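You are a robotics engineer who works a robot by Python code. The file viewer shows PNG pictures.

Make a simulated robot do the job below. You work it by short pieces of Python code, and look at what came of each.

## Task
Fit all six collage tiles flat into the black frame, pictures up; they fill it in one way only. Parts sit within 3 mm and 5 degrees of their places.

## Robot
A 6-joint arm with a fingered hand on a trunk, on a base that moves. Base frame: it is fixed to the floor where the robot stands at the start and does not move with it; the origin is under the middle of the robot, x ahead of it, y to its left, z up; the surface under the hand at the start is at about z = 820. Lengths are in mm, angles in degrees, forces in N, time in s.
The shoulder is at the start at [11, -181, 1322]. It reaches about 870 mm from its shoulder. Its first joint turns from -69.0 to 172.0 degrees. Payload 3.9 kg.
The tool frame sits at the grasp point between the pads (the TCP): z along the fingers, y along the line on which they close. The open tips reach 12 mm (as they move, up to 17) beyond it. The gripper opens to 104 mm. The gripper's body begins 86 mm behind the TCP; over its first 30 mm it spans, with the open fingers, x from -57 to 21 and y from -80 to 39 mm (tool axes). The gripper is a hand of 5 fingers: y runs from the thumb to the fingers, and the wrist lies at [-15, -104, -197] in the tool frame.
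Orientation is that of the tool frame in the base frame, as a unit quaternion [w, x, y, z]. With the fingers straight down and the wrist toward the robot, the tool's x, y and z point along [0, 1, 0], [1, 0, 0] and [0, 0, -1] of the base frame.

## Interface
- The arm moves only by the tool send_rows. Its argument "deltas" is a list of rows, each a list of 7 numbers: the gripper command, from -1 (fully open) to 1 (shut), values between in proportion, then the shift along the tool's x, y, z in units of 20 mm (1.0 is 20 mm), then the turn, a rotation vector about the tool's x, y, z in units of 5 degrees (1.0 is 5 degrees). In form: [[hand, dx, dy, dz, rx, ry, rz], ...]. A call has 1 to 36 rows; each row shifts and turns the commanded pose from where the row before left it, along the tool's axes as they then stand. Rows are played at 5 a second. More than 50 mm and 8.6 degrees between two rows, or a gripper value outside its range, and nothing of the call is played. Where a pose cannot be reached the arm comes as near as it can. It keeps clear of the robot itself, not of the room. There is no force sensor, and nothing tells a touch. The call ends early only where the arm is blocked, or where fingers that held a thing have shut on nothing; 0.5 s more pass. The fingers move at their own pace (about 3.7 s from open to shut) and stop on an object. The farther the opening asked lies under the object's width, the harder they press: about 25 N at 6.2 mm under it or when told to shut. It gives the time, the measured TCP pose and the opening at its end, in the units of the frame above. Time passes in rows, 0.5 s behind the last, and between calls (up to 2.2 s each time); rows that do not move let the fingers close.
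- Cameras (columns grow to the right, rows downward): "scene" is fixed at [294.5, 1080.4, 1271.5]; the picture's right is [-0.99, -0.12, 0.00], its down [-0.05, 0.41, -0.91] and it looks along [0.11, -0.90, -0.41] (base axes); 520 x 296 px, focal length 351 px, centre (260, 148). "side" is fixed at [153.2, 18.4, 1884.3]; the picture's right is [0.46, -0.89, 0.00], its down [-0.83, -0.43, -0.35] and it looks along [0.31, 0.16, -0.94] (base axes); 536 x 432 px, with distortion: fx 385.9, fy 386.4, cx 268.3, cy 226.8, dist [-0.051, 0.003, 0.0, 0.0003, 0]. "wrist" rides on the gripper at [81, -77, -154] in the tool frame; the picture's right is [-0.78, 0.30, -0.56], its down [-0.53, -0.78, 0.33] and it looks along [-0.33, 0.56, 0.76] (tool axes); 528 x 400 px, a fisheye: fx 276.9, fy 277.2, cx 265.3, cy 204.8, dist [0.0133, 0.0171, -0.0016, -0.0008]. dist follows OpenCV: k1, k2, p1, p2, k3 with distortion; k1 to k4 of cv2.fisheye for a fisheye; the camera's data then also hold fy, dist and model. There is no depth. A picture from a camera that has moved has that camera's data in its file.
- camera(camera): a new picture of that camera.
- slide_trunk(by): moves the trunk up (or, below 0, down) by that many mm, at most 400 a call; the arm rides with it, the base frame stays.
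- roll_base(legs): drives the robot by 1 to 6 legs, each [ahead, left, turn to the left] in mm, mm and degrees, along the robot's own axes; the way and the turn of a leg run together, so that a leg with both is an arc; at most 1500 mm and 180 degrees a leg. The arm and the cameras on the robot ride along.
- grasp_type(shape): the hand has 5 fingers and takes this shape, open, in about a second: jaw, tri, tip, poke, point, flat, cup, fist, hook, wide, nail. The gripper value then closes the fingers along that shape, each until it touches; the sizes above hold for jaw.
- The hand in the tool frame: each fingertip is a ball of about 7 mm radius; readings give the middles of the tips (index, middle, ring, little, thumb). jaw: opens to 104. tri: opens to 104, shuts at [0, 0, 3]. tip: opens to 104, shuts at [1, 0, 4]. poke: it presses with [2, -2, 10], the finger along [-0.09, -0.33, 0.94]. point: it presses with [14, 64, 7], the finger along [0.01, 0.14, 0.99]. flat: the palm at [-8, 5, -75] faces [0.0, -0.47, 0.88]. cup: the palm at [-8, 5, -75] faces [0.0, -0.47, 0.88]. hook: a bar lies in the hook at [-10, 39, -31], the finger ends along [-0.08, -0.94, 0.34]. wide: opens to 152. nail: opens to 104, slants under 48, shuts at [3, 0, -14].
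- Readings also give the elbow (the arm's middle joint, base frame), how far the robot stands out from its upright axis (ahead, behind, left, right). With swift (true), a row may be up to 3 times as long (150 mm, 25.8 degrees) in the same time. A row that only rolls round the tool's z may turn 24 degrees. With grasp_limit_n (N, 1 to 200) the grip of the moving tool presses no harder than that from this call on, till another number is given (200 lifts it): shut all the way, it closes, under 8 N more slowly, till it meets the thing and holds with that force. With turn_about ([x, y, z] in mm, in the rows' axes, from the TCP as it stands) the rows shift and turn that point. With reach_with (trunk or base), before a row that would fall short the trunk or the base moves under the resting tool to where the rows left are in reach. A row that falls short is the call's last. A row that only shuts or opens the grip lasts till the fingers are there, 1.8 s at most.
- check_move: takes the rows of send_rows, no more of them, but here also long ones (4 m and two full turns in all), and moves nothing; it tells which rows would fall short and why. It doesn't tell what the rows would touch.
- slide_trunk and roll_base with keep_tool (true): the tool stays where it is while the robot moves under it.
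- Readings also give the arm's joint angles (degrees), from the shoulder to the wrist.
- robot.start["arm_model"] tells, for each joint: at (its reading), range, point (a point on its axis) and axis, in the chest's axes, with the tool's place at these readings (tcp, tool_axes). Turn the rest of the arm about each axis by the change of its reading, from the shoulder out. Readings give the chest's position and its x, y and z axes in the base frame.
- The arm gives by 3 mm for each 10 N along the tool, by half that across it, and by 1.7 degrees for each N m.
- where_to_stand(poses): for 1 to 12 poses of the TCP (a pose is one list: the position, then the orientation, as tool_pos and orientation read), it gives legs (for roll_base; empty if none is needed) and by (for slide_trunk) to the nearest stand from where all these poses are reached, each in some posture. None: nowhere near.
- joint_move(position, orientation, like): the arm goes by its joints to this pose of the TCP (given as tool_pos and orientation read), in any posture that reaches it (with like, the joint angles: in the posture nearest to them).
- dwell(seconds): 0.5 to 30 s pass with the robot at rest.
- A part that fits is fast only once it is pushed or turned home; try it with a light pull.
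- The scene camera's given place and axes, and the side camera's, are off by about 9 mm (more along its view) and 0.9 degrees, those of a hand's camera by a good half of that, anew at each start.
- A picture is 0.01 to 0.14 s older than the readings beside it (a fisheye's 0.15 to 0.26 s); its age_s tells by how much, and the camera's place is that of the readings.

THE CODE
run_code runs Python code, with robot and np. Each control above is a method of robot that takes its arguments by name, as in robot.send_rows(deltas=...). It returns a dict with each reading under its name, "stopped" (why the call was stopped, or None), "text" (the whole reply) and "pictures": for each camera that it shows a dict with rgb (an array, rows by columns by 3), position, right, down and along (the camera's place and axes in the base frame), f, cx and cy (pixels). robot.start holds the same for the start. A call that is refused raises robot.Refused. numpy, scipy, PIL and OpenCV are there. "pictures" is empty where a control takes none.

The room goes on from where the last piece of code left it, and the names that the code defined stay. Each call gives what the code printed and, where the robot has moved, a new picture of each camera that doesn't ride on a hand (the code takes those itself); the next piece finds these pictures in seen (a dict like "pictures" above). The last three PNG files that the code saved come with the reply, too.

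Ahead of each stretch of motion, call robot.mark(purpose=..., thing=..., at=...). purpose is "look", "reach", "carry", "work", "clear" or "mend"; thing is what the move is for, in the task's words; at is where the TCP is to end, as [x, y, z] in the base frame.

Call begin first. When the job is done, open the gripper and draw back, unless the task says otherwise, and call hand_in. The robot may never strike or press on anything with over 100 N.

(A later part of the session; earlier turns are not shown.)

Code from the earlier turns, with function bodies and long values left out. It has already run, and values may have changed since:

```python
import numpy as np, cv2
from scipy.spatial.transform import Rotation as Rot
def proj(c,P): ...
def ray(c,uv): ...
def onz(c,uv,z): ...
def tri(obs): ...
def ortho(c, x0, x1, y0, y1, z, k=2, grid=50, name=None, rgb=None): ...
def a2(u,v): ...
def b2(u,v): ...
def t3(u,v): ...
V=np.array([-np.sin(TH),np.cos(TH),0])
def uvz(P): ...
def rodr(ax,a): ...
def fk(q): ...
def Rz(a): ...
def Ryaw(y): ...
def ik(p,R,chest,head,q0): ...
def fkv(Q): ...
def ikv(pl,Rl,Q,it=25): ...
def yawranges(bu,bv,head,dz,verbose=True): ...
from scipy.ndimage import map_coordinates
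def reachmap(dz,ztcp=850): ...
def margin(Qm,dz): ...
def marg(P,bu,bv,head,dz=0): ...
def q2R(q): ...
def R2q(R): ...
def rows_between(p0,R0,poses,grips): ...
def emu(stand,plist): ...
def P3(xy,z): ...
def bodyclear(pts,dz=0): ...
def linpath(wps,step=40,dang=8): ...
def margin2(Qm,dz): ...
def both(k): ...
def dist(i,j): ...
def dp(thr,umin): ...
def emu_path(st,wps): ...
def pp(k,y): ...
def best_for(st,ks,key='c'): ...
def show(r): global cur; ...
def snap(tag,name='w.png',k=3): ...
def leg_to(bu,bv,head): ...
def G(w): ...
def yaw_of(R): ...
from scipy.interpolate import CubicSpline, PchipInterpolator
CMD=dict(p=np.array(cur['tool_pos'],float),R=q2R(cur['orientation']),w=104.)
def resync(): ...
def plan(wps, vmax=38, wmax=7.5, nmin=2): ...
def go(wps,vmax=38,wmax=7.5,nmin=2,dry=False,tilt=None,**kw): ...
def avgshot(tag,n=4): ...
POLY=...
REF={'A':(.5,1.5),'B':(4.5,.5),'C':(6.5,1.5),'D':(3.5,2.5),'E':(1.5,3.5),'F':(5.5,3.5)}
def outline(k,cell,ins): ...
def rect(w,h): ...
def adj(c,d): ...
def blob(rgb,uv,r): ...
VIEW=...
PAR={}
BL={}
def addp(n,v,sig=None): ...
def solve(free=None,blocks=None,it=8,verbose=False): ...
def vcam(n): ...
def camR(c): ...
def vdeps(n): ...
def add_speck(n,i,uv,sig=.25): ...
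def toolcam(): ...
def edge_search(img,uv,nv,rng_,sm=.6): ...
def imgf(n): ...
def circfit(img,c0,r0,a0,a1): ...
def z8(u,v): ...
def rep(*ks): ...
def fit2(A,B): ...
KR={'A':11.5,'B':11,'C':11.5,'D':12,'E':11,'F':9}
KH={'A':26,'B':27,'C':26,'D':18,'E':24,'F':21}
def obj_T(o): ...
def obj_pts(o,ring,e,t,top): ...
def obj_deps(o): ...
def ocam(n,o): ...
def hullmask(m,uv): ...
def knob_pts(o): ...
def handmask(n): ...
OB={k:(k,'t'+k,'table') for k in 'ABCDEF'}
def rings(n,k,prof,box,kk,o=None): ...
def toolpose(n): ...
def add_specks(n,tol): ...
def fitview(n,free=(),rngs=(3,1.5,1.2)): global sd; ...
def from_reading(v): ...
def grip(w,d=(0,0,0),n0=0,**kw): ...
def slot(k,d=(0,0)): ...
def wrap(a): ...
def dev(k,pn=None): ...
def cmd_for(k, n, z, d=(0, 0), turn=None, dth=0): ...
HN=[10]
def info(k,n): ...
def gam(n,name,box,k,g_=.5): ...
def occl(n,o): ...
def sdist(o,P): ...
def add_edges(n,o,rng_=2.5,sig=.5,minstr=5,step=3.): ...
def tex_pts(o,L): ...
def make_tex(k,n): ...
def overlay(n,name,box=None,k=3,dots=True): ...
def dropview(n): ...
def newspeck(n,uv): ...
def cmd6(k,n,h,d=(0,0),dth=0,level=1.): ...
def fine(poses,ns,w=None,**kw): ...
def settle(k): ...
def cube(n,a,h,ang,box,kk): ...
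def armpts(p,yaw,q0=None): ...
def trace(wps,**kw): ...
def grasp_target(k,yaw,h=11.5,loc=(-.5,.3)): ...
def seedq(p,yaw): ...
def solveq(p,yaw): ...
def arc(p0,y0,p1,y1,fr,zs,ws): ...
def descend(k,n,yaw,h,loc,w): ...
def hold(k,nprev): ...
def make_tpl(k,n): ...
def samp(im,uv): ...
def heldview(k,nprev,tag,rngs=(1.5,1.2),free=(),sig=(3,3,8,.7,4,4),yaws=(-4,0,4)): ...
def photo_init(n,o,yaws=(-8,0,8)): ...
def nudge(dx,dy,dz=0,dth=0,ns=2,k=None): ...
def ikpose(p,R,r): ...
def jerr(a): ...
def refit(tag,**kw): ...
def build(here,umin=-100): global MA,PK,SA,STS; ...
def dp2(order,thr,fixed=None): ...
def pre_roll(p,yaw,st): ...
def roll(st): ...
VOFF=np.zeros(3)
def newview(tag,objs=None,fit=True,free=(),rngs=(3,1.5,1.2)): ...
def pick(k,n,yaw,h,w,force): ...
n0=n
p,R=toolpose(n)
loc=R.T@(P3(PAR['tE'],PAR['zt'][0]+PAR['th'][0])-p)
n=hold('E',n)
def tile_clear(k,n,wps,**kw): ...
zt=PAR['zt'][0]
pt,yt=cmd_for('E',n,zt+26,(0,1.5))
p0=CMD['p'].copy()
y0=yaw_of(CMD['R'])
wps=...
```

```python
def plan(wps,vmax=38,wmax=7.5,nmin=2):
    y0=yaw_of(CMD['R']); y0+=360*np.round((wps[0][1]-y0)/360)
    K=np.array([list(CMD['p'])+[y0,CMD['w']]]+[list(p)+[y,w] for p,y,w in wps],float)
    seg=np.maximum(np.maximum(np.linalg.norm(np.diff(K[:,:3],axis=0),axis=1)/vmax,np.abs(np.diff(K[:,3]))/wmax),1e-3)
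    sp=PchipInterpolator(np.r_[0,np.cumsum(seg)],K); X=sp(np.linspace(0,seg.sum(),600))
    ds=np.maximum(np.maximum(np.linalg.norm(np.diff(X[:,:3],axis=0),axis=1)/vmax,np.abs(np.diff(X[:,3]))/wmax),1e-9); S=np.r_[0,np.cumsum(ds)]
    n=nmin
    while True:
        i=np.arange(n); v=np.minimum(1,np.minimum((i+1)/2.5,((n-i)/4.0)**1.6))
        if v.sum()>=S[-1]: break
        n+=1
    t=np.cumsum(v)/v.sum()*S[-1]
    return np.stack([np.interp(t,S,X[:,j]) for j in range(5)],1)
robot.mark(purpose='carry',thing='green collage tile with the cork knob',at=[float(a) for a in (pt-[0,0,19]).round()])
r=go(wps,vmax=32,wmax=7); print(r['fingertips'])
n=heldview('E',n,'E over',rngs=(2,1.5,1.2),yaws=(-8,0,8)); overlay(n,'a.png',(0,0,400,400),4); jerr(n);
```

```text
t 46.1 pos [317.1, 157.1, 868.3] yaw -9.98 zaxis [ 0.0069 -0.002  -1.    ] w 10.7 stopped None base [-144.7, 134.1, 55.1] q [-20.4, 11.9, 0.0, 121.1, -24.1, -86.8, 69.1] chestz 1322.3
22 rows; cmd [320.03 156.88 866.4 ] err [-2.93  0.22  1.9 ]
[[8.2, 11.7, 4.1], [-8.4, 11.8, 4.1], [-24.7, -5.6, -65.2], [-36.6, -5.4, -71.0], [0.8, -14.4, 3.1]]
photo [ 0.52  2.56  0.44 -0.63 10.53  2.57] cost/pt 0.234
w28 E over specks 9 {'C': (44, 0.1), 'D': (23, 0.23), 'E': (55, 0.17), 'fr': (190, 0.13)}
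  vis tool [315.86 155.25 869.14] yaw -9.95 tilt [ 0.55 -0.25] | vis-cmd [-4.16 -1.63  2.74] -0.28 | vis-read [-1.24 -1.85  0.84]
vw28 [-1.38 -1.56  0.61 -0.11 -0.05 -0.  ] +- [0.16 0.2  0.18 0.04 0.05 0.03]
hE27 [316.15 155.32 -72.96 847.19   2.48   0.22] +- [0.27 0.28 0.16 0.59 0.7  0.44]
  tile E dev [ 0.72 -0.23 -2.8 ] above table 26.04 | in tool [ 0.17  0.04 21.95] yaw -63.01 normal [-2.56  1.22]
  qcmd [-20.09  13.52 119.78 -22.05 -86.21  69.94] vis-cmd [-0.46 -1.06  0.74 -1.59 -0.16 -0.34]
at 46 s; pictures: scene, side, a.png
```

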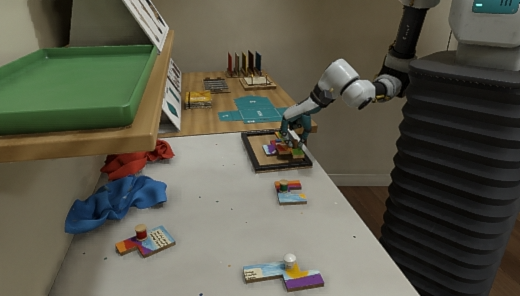

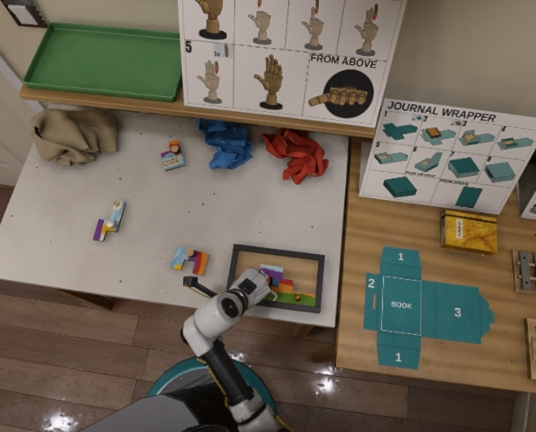

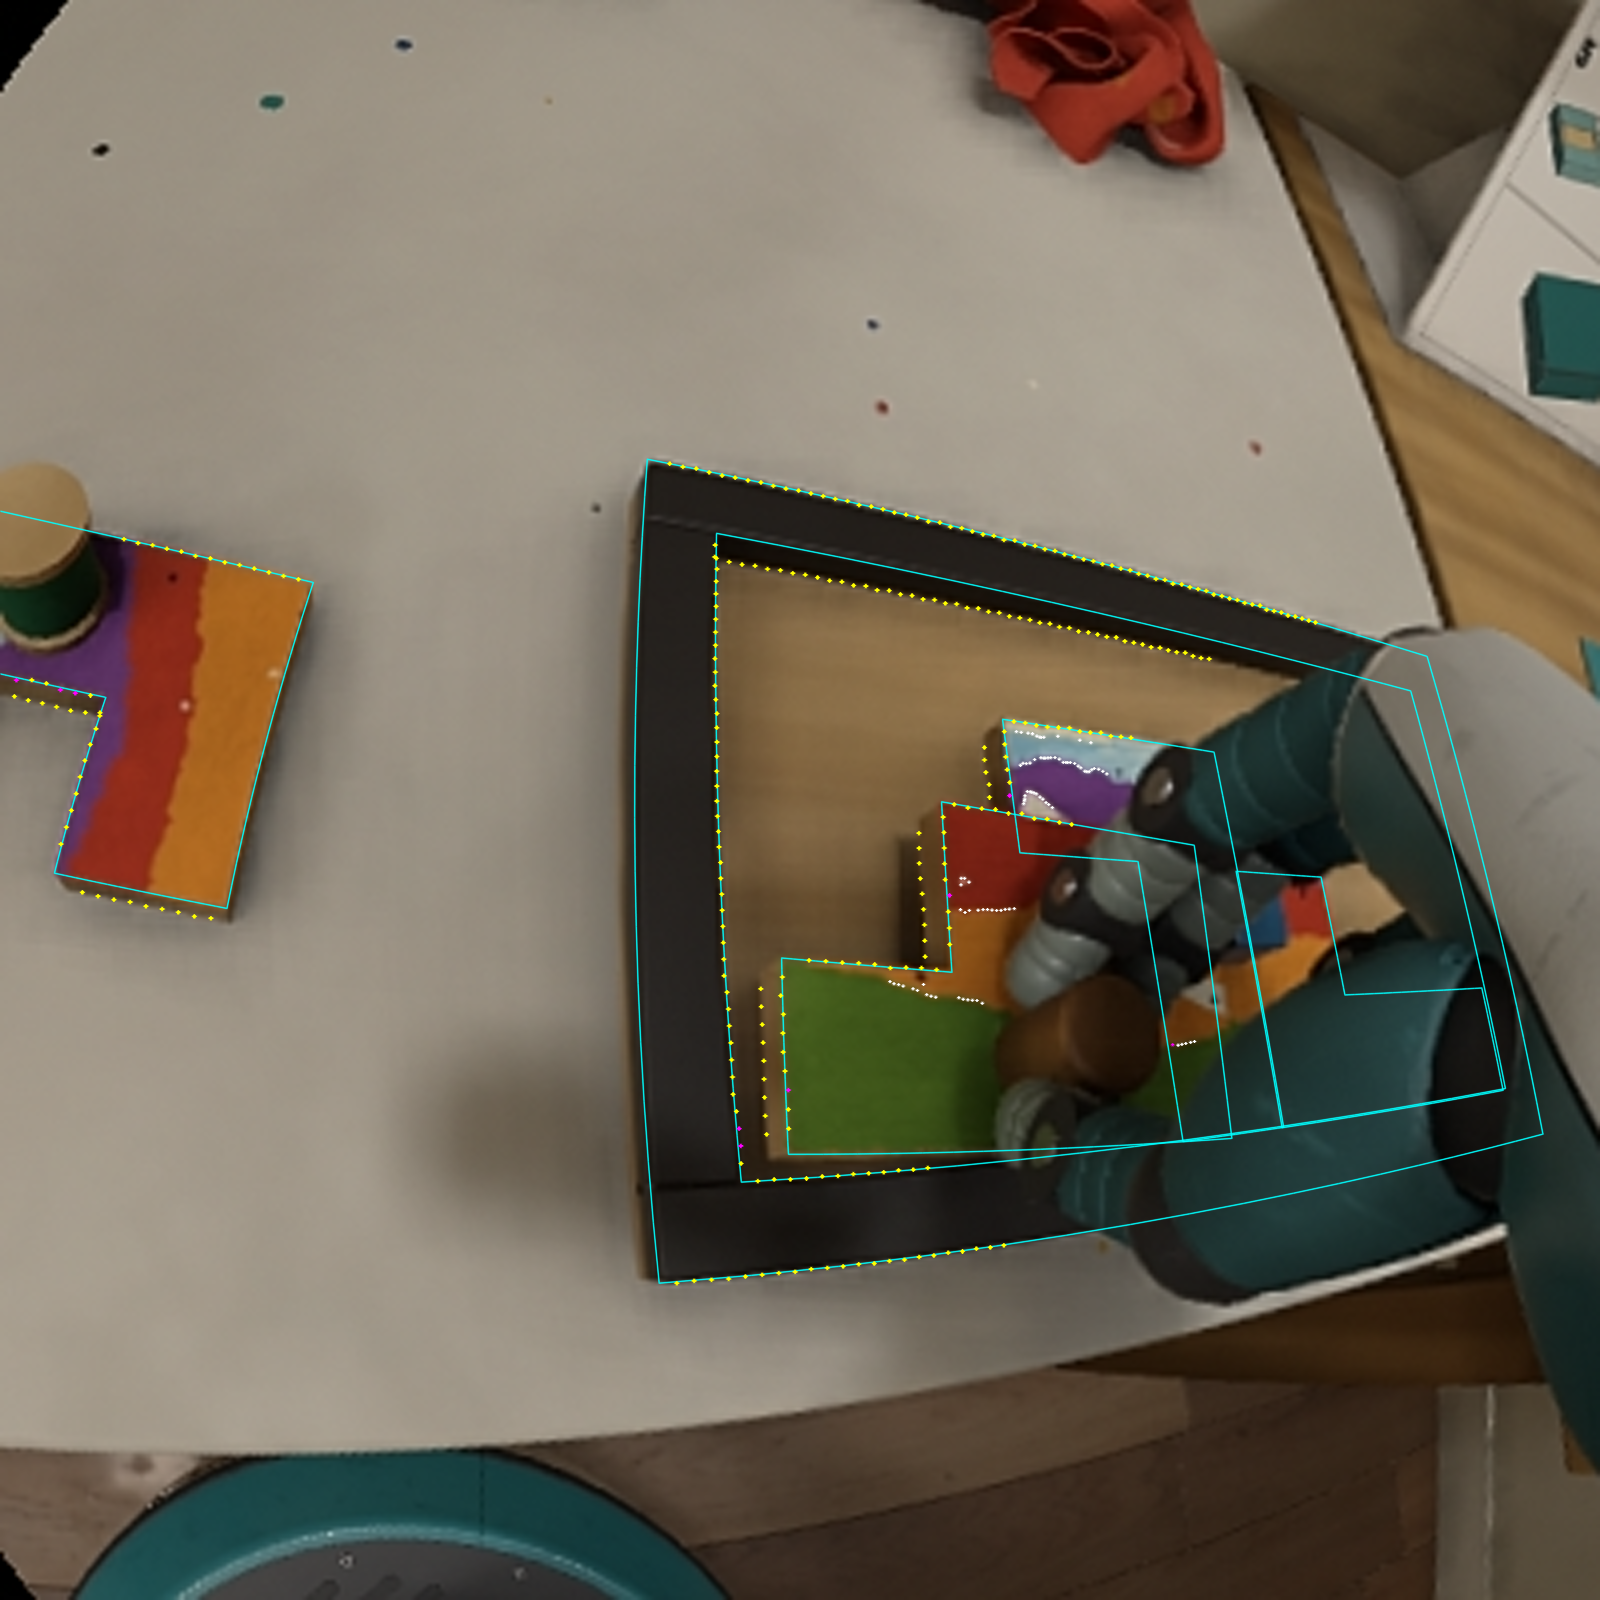

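```python
def cmd6(k,n,h,d=(0,0),dth=0,tilt=(0,0)):
    o=[o for o in VIEW[n]['objs'] if o[0]==k][0]; Ro,po=obj_T(o); p,R=toolpose(n); cp,cR=VIEW[n]['cmd']; tp,th=slot(k,d)
    Rt=Rz(th)@Rot.from_rotvec(np.radians([tilt[0],tilt[1],0])).as_matrix()@Rz(dth); D=Rt@Ro.T
    return P3(tp,PAR['zt'][0]+h)+D@(p-po)+(cp-p),D@cR
def corners(k):
    o=OB[k]; ne=len(POLY[k]); e=np.arange(ne); P=obj_pts(o,e*0,e,e*0.,e*0); tp,th=slot(k)
    L=(P-P3(tp,PAR['zt'][0]))@Rz(th); L[:,:2]-=outline(k,32,PAR['ins'][0])[0]
    print('  corners (col,row):dx,dy,h ',' '.join('%s:%.1f,%.1f,%.1f'%((c,)+tuple(l)) for c,l in zip(POLY[k],L)))
def inl(n,k): return sum((np.abs(BL[t,n,k][1]())<.4).sum() for t in 'ex' if (t,n,k) in BL)
def heldview(k,nprev,tag,free=(),photo=False,sig=(3,3,8,.5,4,4)):
    o=[o for o in VIEW[nprev]['objs'] if o[0]==k][0]; p,R=toolpose(nprev); Ro,po=obj_T(o); Rl=R.T@Ro; pl=R.T@(po-p)
    n=newview(tag,fit=False); HN[0]+=1; nm='h%s%d'%(k,HN[0]); OB[k]=(k,nm,'free'); VIEW[n]['objs']=list(OB.values())
    def init():
        p2,R2=toolpose(n); Rn=R2@Rl; pn=p2+R2@pl
        y=np.degrees(np.arctan2(Rn[1,0]-Rn[0,1],Rn[0,0]+Rn[1,1])); tl=np.degrees(Rot.from_matrix(Rn@Rz(-y)).as_rotvec()); addp(nm,[pn[0],pn[1],y,pn[2],tl[0],tl[1]],sig)
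    init()
    for rg in (4,2):
        add_specks(n,rg+1)
        for o2 in VIEW[n]['objs']:
            if o2[2]=='table': add_edges(n,o2,rg)
        solve(free=['v'+n],it=5); init()
    cands=[PAR[nm].copy()]
    if photo:
        cands+=[cands[0]+[0,0,a,0,0,0] for a in (-6,-3,3,6)]; photo_init(n,OB[k]); cands.append(PAR[nm].copy())
    best=(-1,None)
    for x in cands:
        PAR[nm][:]=x
        for rg in (3,2,1.2): add_edges(n,OB[k],rg); solve(free=[nm],it=5)
        if inl(n,k)>best[0]: best=(inl(n,k),PAR[nm].copy())
    PAR[nm][:]=best[1]; fitview(n,[nm]+list(free),(1.5,1.2)); info(k,n); corners(k); print('  inliers',inl(n,k)); return n
n0=n; n=heldview('E',n,'E over2'); dropview(n0)
r=fine([cmd6('E',n,21,(.4,.8),tilt=(4,0)),cmd6('E',n,19.3,(.4,.8),tilt=(4,0))],[3,2])
n=heldview('E',n,'E rim'); overlay(n,'a.png',(150,150,350,340),7); jerr(n);
```

```text
w29 E over2 specks 9 {'C': (44, 0.09), 'D': (22, 0.23), 'E': (53, 0.17), 'fr': (190, 0.13)}
  vis tool [315.86 155.25 869.14] yaw -9.95 tilt [ 0.55 -0.25] | vis-cmd [-4.16 -1.63  2.74] -0.28 | vis-read [-1.24 -1.85  0.84]
vw29 [-1.37 -1.56  0.61 -0.11 -0.05 -0.  ] +- [0.16 0.2  0.18 0.04 0.05 0.03]
hE28 [316.13 155.37 -72.98 847.16   2.7    0.17] +- [0.23 0.27 0.17 0.46 0.71 0.41]
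  tile E dev [ 0.67 -0.23 -2.83] above table 26.01 | in tool [ 0.22  0.02 21.99] yaw -63.03 normal [-2.77  1.22]
  corners (col,row):dx,dy,h  (0, 3):1.6,2.1,28.4 (0, 4):0.0,2.1,28.0 (3, 4):-0.2,-2.5,23.6 (3, 2):2.9,-2.6,24.3 (1, 2):3.1,0.5,27.2 (1, 3):1.5,0.5,26.9
  inliers 80
t 47.3 pos [316.7, 158.3, 863.1] yaw -6.95 zaxis [ 0.0752 -0.0216 -0.9969] w 10.7 stopped None base [-144.7, 134.1, 55.1] q [-21.9, 9.1, 0.0, 119.3, -30.0, -80.7, 67.2] chestz 1322.3
[[8.1, 10.6, 3.8], [-8.4, 11.8, 4.1], [-24.7, -5.6, -65.2], [-36.6, -5.4, -71.0], [0.8, -14.4, 3.1]]
w30 E rim specks 9 {'C': (55, 0.13), 'D': (18, 0.17), 'E': (52, 0.12), 'fr': (148, 0.13)}
  vis tool [316.12 157.63 862.97] yaw -7.08 tilt [ 4.29 -1.4 ] | vis-cmd [-3.24 -0.35  3.35] -0.16 | vis-read [-0.58 -0.67 -0.13]
vw30 [-0.46 -0.19 -0.37 -0.19  0.05  0.01] +- [0.14 0.21 0.21 0.04 0.05 0.03]
hE29 [318.15 156.73 -70.21 841.12  -1.01  -3.53] +- [0.26 0.24 0.17 0.45 0.64 0.41]
  tile E dev [ 0.07  2.12 -0.05] above table 19.96 | in tool [-0.32  0.43 21.96] yaw -63.12 normal [-0.3  0.8]
  corners (col,row):dx,dy,h  (0, 3):0.1,2.2,19.0 (0, 4):0.1,2.2,17.4 (3, 4):0.0,2.1,20.9 (3, 2):0.0,2.0,24.2 (1, 2):0.1,2.1,21.9 (1, 3):0.1,2.1,20.2
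  inliers 83
  qcmd [-21.42  10.27 117.74 -28.63 -80.12  67.98] vis-cmd [-0.24 -0.72  0.78 -0.83 -0.37 -0.4 ]
at 47 s; pictures: scene, side, a.png
```

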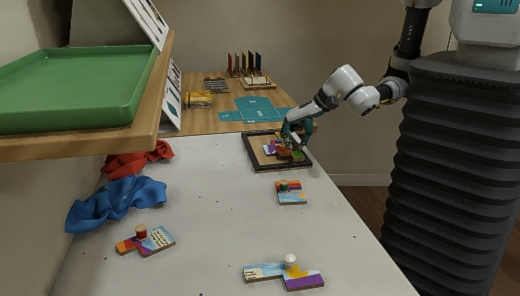

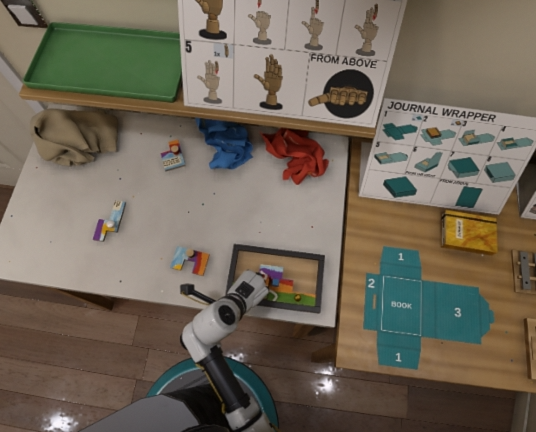

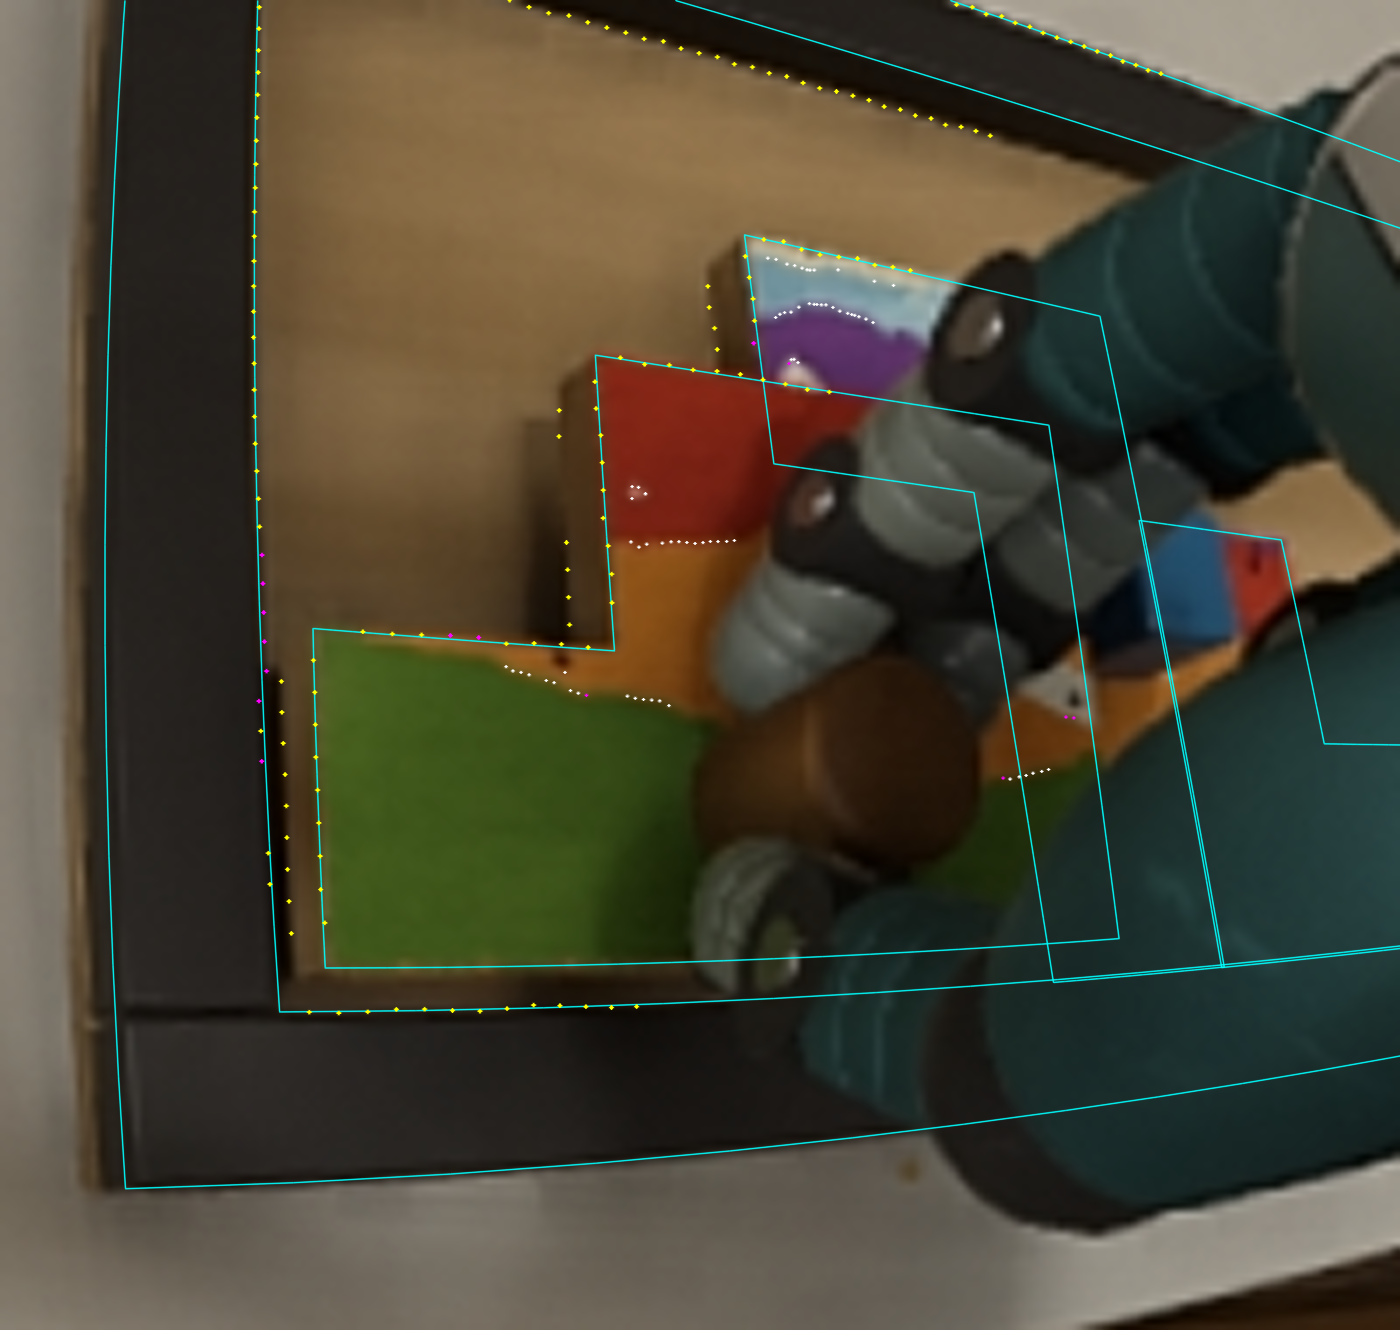

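```python
def darkpt(img,uv,r=2.5):
    g_=img.mean(2); d=cv2.GaussianBlur(g_,(0,0),1.6)-cv2.GaussianBlur(g_,(0,0),.8)
    t=np.arange(-r,r+.01,.05); X,Y=np.meshgrid(uv[0]+t,uv[1]+t); v=map_coordinates(d,[Y,X],order=3); i=np.unravel_index(v.argmax(),v.shape)
    return np.array([X[i],Y[i]]),v.max(),(0<i[0]<len(t)-1 and 0<i[1]<len(t)-1)
TP={}
def def_tilept(k,n,uv):
    o=[o for o in VIEW[n]['objs'] if o[0]==k][0]; u,s_,ok=darkpt(imgf(n),uv); R,p=obj_T(o); L=((onz(vcam(n),u,p[2]+PAR['th'][0])-p)@R)[:2]; TP.setdefault(k,[]).append(L); print(u,s_,L)
def add_tilepts(n,k):
    o=[o for o in VIEW[n]['objs'] if o[0]==k][0]
    for j,L in enumerate(TP.get(k,[])):
        u0=proj(vcam(n),tex_pts(o,L[None]))[0]; u,s_,ok=darkpt(imgf(n),u0); print('  tilept',n,(u-u0).round(2),round(float(s_),1),ok)
        if ok and s_>3: BL['tp',n,k,j]=(vdeps(n)+obj_deps(o),lambda L=L,u=u:proj(vcam(n),tex_pts(o,L[None]))[0]-u,.12,2)
def_tilept('E','w24',t3(812,797))
for a in ('w27','w29','w30'):
    add_tilepts(a,'E'); o=[o for o in VIEW[a]['objs'] if o[0]=='E'][0]; fitview(a,[o[1]],(1.5,1.2)); info('E',a)
corners('E')
```

```text
[270.03333333 264.98333333] 13.555423 [44.95732363 12.82287735]
  tilept w27 [0.35 0.15] 18.4 True
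w27 grip E specks 4 {'A': (21, 0.12), 'B': (84, 0.08), 'C': (57, 0.13), 'E': (55, 0.16)}
  vis tool [377.77 493.47 843.08] yaw 111.73 tilt [0.21 0.  ] | vis-cmd [-1.89 -0.54  2.71] -0.58 | vis-read [ 0.37  1.27 -0.12]
vw27 [ 0.02  1.36 -0.16  0.01 -0.04 -0.13] +- [0.13 0.17 0.17 0.05 0.04 0.03]
hE26 [377.96 492.85  51.67 821.2    0.55  -0.07] +- [0.1  0.22 0.12 0.35 0.31 0.34]
  tile E dev [-295.78  172.5   121.82] above table 0.05 | in tool [ 0.12 -0.62 21.88] yaw -60.06 normal [ 0.08 -0.56]
  tilept w29 [ 2.15 -0.65] 16.2 True
w29 E over2 specks 9 {'C': (44, 0.1), 'D': (23, 0.25), 'E': (54, 0.28), 'fr': (190, 0.13)}
  vis tool [315.87 155.24 869.11] yaw -9.94 tilt [ 0.56 -0.24] | vis-cmd [-4.16 -1.64  2.7 ] -0.28 | vis-read [-1.23 -1.86  0.81]
vw29 [-1.4  -1.58  0.57 -0.1  -0.06  0.  ] +- [0.16 0.2  0.18 0.04 0.05 0.03]
hE28 [316.36 154.68 -73.09 847.53  -0.04   0.31] +- [0.21 0.2  0.13 0.44 0.29 0.42]
  tile E dev [ 1.39 -0.25 -2.94] above table 26.37 | in tool [-0.41  0.35 21.58] yaw -63.15 normal [-0.05  0.89]
  tilept w30 [0.45 0.  ] 16.7 True
w30 E rim specks 9 {'C': (55, 0.12), 'D': (18, 0.16), 'E': (52, 0.11), 'fr': (148, 0.13)}
  vis tool [316.12 157.63 862.95] yaw -7.08 tilt [ 4.29 -1.4 ] | vis-cmd [-3.23 -0.35  3.32] -0.16 | vis-read [-0.58 -0.67 -0.15]
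vw30 [-0.47 -0.19 -0.4  -0.19  0.05  0.01] +- [0.14 0.21 0.21 0.04 0.05 0.03]
hE29 [318.12 156.63 -70.31 841.27  -1.53  -3.42] +- [0.25 0.21 0.14 0.42 0.29 0.4 ]
  tile E dev [ 0.16  2.07 -0.16] above table 20.12 | in tool [-0.42  0.43 21.78] yaw -63.23 normal [0.24 0.85]
  corners (col,row):dx,dy,h  (0, 3):0.2,2.2,18.7 (0, 4):0.2,2.3,17.2 (3, 4):0.1,1.9,21.5 (3, 2):0.2,1.8,24.5 (1, 2):0.3,2.1,21.7 (1, 3):0.2,2.1,20.1
at 47 s; pictures: none, as the robot has not moved
```

```python
_hv=heldview
def heldview(k,nprev,tag,**kw):
    import io,contextlib
    if k not in TP: return _hv(k,nprev,tag,**kw)
    with contextlib.redirect_stdout(io.StringIO()): n=_hv(k,nprev,tag,**kw)
    add_tilepts(n,k); fitview(n,[OB[k][1]]+list(kw.get('free',())),(1.5,1.2)); info(k,n); corners(k); print('  inliers',inl(n,k)); return n
r=fine([cmd6('E',n,14.7,(.5,1.3),tilt=(4.2,-.5)),cmd6('E',n,14.2,(.5,-1.3),tilt=(4.2,-.5))],[3,3])
n=heldview('E',n,'E edge in'); overlay(n,'a.png',(150,150,350,340),7); jerr(n);
```

```text
t 48.8 pos [313.0, 155.5, 856.9] yaw -7.23 zaxis [ 0.0892  0.0227 -0.9958] w 10.7 stopped None base [-144.7, 134.1, 55.1] q [-24.4, 9.4, 0.0, 119.2, -30.0, -76.7, 70.6] chestz 1322.3
[[8.1, 10.6, 3.8], [-8.4, 11.8, 4.1], [-24.7, -5.6, -65.2], [-36.6, -5.4, -71.0], [0.8, -14.4, 3.1]]
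  tilept w31 [-0.25  0.2 ] 16.4 True
w31 E edge in specks 9 {'C': (56, 0.15), 'D': (20, 0.13), 'E': (43, 0.12), 'fr': (132, 0.12)}
  vis tool [314.03 156.42 856.17] yaw -7.13 tilt [5.18 1.18] | vis-cmd [-2.    0.86  2.47] -0.35 | vis-read [ 1.03  0.92 -0.73]
vw31 [ 1.26  1.23 -0.78 -0.08  0.05 -0.07] +- [0.15 0.22 0.21 0.04 0.05 0.03]
hE30 [316.35 156.42 -70.29 834.56   1.1   -4.34] +- [0.26 0.2  0.14 0.43 0.28 0.4 ]
  tile E dev [-0.25  0.34 -0.14] above table 13.40 | in tool [-0.4   0.41 21.73] yaw -63.16 normal [0.19 0.83]
  corners (col,row):dx,dy,h  (0, 3):-0.2,0.4,14.3 (0, 4):-0.3,0.5,11.8 (3, 4):-0.3,0.3,12.5 (3, 2):-0.2,0.1,17.5 (1, 2):-0.1,0.2,17.0 (1, 3):-0.2,0.3,14.5
  inliers 73
  qcmd [-23.97  10.8  117.96 -28.37 -76.35  71.11] vis-cmd [ 0.   -0.84  0.35 -1.07 -0.13 -0.11]
at 49 s; pictures: scene, side, a.png
```

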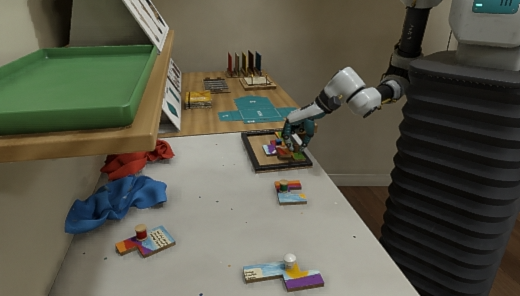

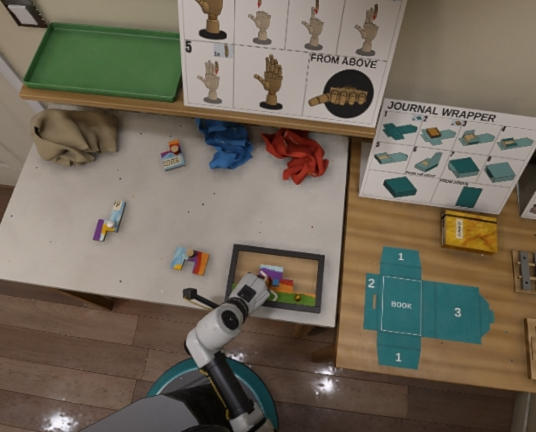

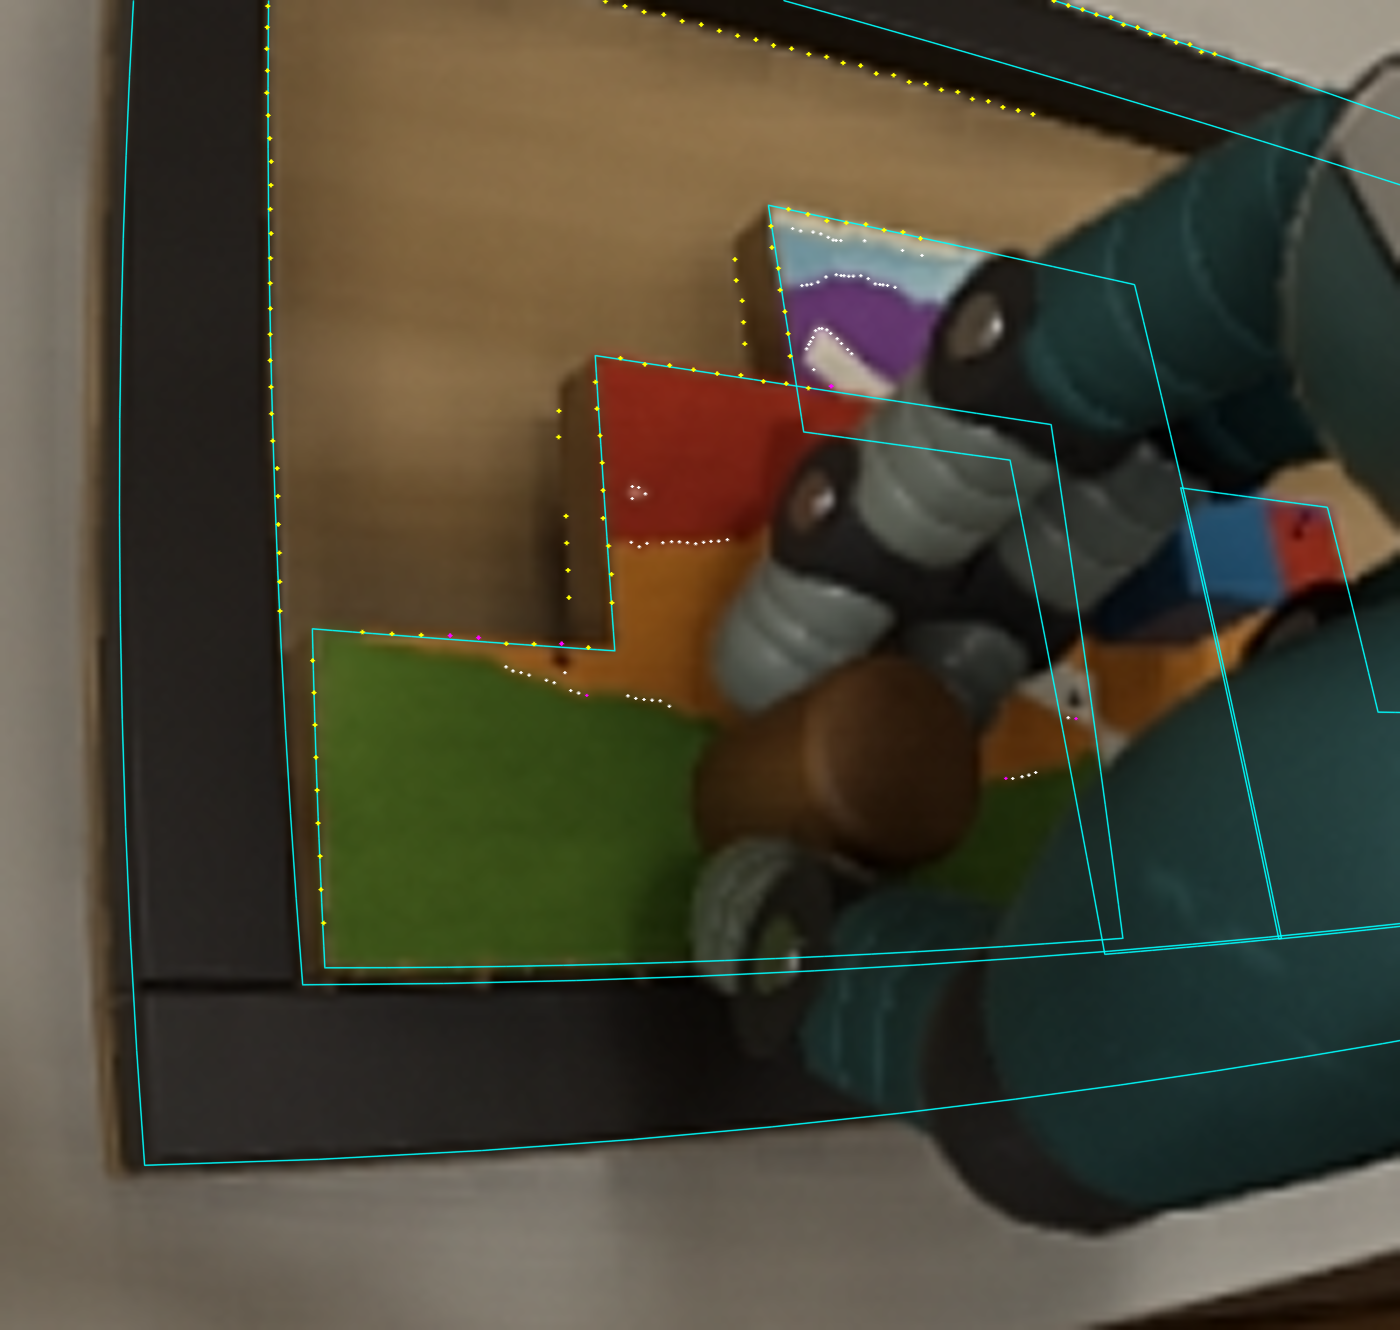

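```python
r=fine([cmd6('E',n,13.6,(.5,-1.1),tilt=(4.2,-.3)),cmd6('E',n,12.5,(.5,-1.1),tilt=(2,0)),cmd6('E',n,11,(.5,-1.),tilt=(.5,0))],[3,2,2])
n=heldview('E',n,'E half in'); overlay(n,'a.png',(150,150,350,340),7); jerr(n);
```

```text
t 50.4 pos [312.1, 154.7, 855.3] yaw -7.06 zaxis [ 0.0231  0.0071 -0.9997] w 10.7 stopped None base [-144.7, 134.1, 55.1] q [-23.0, 11.5, 0.0, 119.9, -24.9, -81.2, 69.0] chestz 1322.3
[[7.5, 12.0, 4.2], [-8.4, 11.8, 4.1], [-24.7, -5.6, -65.2], [-36.6, -5.4, -71.0], [0.8, -14.4, 3.1]]
  tilept w32 [-0.5  0.2] 13.6 True
w32 E half in specks 9 {'C': (55, 0.26), 'D': (22, 0.46), 'E': (39, 0.17), 'fr': (131, 0.43)}
  vis tool [313.72 155.33 856.3 ] yaw -6.90 tilt [2.04 0.35] | vis-cmd [-2.77  0.57  4.9 ] -0.26 | vis-read [1.62 0.63 1.  ]
vw32 [-0.5   0.46  0.11 -0.03 -0.68  0.2 ] +- [0.17 0.24 0.23 0.05 0.05 0.03]
hE31 [314.78 155.11 -69.64 834.89   0.39  -1.27] +- [0.25 0.22 0.14 0.45 0.29 0.43]
  tile E dev [ 0.45 -1.59  0.52] above table 13.74 | in tool [-0.31  0.33 21.43] yaw -62.74 normal [0.05 0.77]
  corners (col,row):dx,dy,h  (0, 3):0.3,-2.0,14.0 (0, 4):0.6,-2.0,13.3 (3, 4):0.6,-1.2,13.4 (3, 2):0.0,-1.2,14.9 (1, 2):0.0,-1.8,14.8 (1, 3):0.3,-1.7,14.1
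  inliers 70
  qcmd [-22.45  12.97 118.24 -23.06 -80.49  69.42] vis-cmd [-0.37 -1.25  0.8  -2.07  0.25 -0.14]
at 50 s; pictures: scene, side, a.png
```

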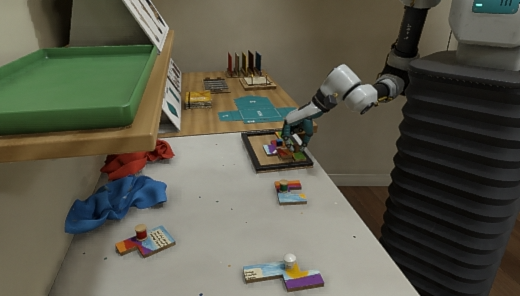

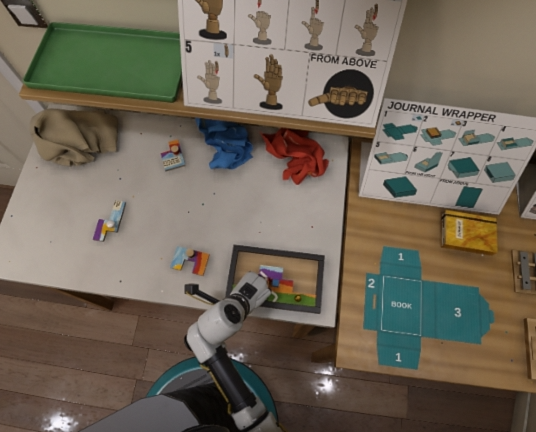

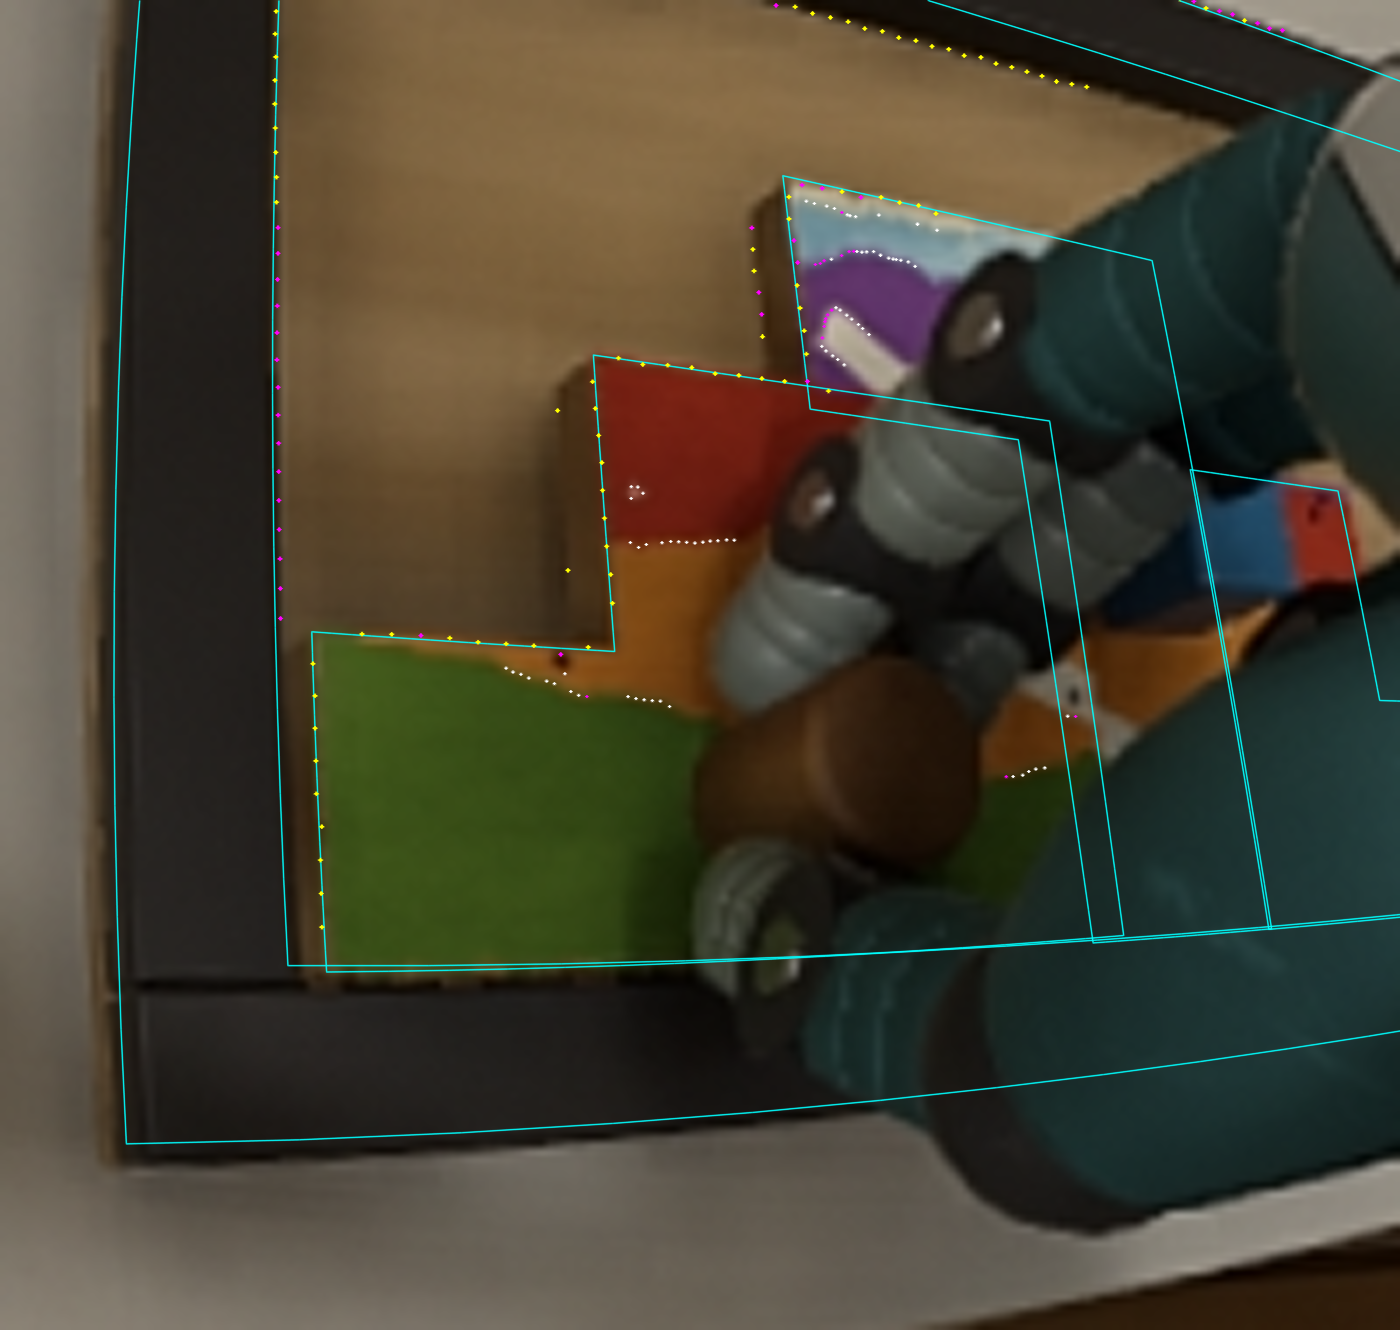

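```python
def slot(k,d=(0,0),fn=None):
    f=PAR[fn or OB['fr'][1]]; loc=np.array([(REF[k][0]-3.5)*32+d[0],(2-REF[k][1])*32+d[1]]); a=np.radians(f[2]); c_,s_=np.cos(a),np.sin(a)
    return f[:2]+np.array([c_*loc[0]-s_*loc[1],s_*loc[0]+c_*loc[1]]),f[2]
_objT=obj_T; _deps=obj_deps
def obj_T(o):
    if len(o)==3: return _objT(o)
    x=PAR[o[1]]; p,th=slot(o[0],x[:2],o[3]); return Rz(th+x[2]),P3(p,PAR['zt'][0]+PAR['fb'][0])
def obj_deps(o): return _deps(o)+list(o[3:])
def dev(k,pn=None):
    o=OB[k]
    if (pn is None or pn==o[1]) and len(o)==4: return PAR[o[1]].round(2)
    x=PAR[pn or o[1]]; p,th=slot(k); return np.r_[Rz(-th)[:2,:2]@(x[:2]-p),wrap(x[2]-th)].round(2)
def epoch(tsig=(.25,.25,.2),settle=None):
    ds={k:dev(k) for k,o in OB.items() if o[2]=='frame' or k==settle}
    HN[0]+=1; fn='fr%d'%HN[0]; addp(fn,PAR[OB['fr'][1]],[3,3,1.5]); OB['fr']=('fr',fn,'table'); fr=[fn]
    for k,d in ds.items(): nm='d%s%d'%(k,HN[0]); addp(nm,d,3 if k==settle else tsig); OB[k]=(k,nm,'frame',fn); fr.append(nm)
    return fr
def fit_static(n,fr):
    for rg in (4,2):
        add_specks(n,rg+1)
        for o2 in VIEW[n]['objs']:
            if o2[2]=='table' and o2[0]!='fr': add_edges(n,o2,rg)
        solve(free=['v'+n],it=5)
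    for rg in (4,3,1.5):
        for o2 in VIEW[n]['objs']:
            if o2[0]=='fr' or (rg<4 and o2[2]=='frame'): add_edges(n,o2,rg if o2[0]=='fr' else 1.5)
        solve(free=['v'+n,fr[0]],it=5)
def heldview(k,nprev,tag,photo=False,sig=(3,3,8,.5,4,4)):
    o=[o for o in VIEW[nprev]['objs'] if o[0]==k][0]; p,R=toolpose(nprev); Ro,po=obj_T(o); Rl=R.T@Ro; pl=R.T@(po-p)
    fr=epoch(); n=newview(tag,fit=False); nm='h%s%d'%(k,HN[0]); OB[k]=(k,nm,'free'); VIEW[n]['objs']=list(OB.values())
    def init():
        p2,R2=toolpose(n); Rn=R2@Rl; pn=p2+R2@pl
        y=np.degrees(np.arctan2(Rn[1,0]-Rn[0,1],Rn[0,0]+Rn[1,1])); tl=np.degrees(Rot.from_matrix(Rn@Rz(-y)).as_rotvec()); addp(nm,[pn[0],pn[1],y,pn[2],tl[0],tl[1]],sig)
    init(); fit_static(n,fr); init()
    cands=[PAR[nm].copy()]
    if photo:
        cands+=[cands[0]+[0,0,a,0,0,0] for a in (-6,-3,3,6)]; photo_init(n,OB[k]); cands.append(PAR[nm].copy())
    best=(-1,None)
    for x in cands:
        PAR[nm][:]=x
        for rg in (3,2,1.2): add_edges(n,OB[k],rg); solve(free=[nm],it=5)
        if inl(n,k)>best[0]: best=(inl(n,k),PAR[nm].copy())
    PAR[nm][:]=best[1]; add_tilepts(n,k); fitview(n,[nm]+fr,(1.5,1.2)); info(k,n); corners(k); print('  inliers',inl(n,k),'frame moved',fmoved()); return n
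def fmoved():
    d=PAR[OB['fr'][1]]-PAR['fr']; return np.r_[Rz(-PAR['fr'][2])[:2,:2]@d[:2],d[2]].round(2)
dropview('w32')
n=heldview('E','w31','E half in'); overlay(n,'a.png',(100,100,400,350),5); gam(n,'b.png',(150,150,350,340),7,.6)
```

```text
tilept w33 [-0.45  0.2 ] 14.1 True
w33 E half in specks 9 {'C': (55, 0.15), 'D': (21, 0.16), 'E': (39, 0.15), 'fr': (137, 0.12)}
  vis tool [312.96 154.92 855.89] yaw -7.04 tilt [1.91 0.64] | vis-cmd [-3.53  0.17  4.48] -0.40 | vis-read [0.86 0.22 0.59]
vw33 [-0.69 -0.58  0.32  0.27 -0.55  0.06] +- [0.21 0.32 0.36 0.06 0.07 0.05]
hE32 [314.12 154.7  -69.81 834.18   0.62  -1.31] +- [0.29 0.3  0.14 0.45 0.29 0.43]
fr32 [381.71 111.24 -69.72] +- [0.24 0.17 0.09]
dD32 [ 1.19 -1.14 -0.01] +- [0.16 0.14 0.17]
dF32 [ 0.01 -1.27 -0.05] +- [0.25 0.25 0.2 ]
  tile E dev [-0.19 -0.34 -0.08] above table 13.03 | in tool [-0.41  0.48 21.73] yaw -62.77 normal [0.1  0.59]
  corners (col,row):dx,dy,h  (0, 3):-0.2,-0.3,13.5 (0, 4):-0.2,-0.3,12.7 (3, 4):-0.2,-0.4,12.5 (3, 2):-0.1,-0.4,14.1 (1, 2):-0.1,-0.3,14.3 (1, 3):-0.2,-0.3,13.5
  inliers 70 frame moved [ 0.43 -1.53  0.43]
at 50 s; pictures: a.png, b.png
```

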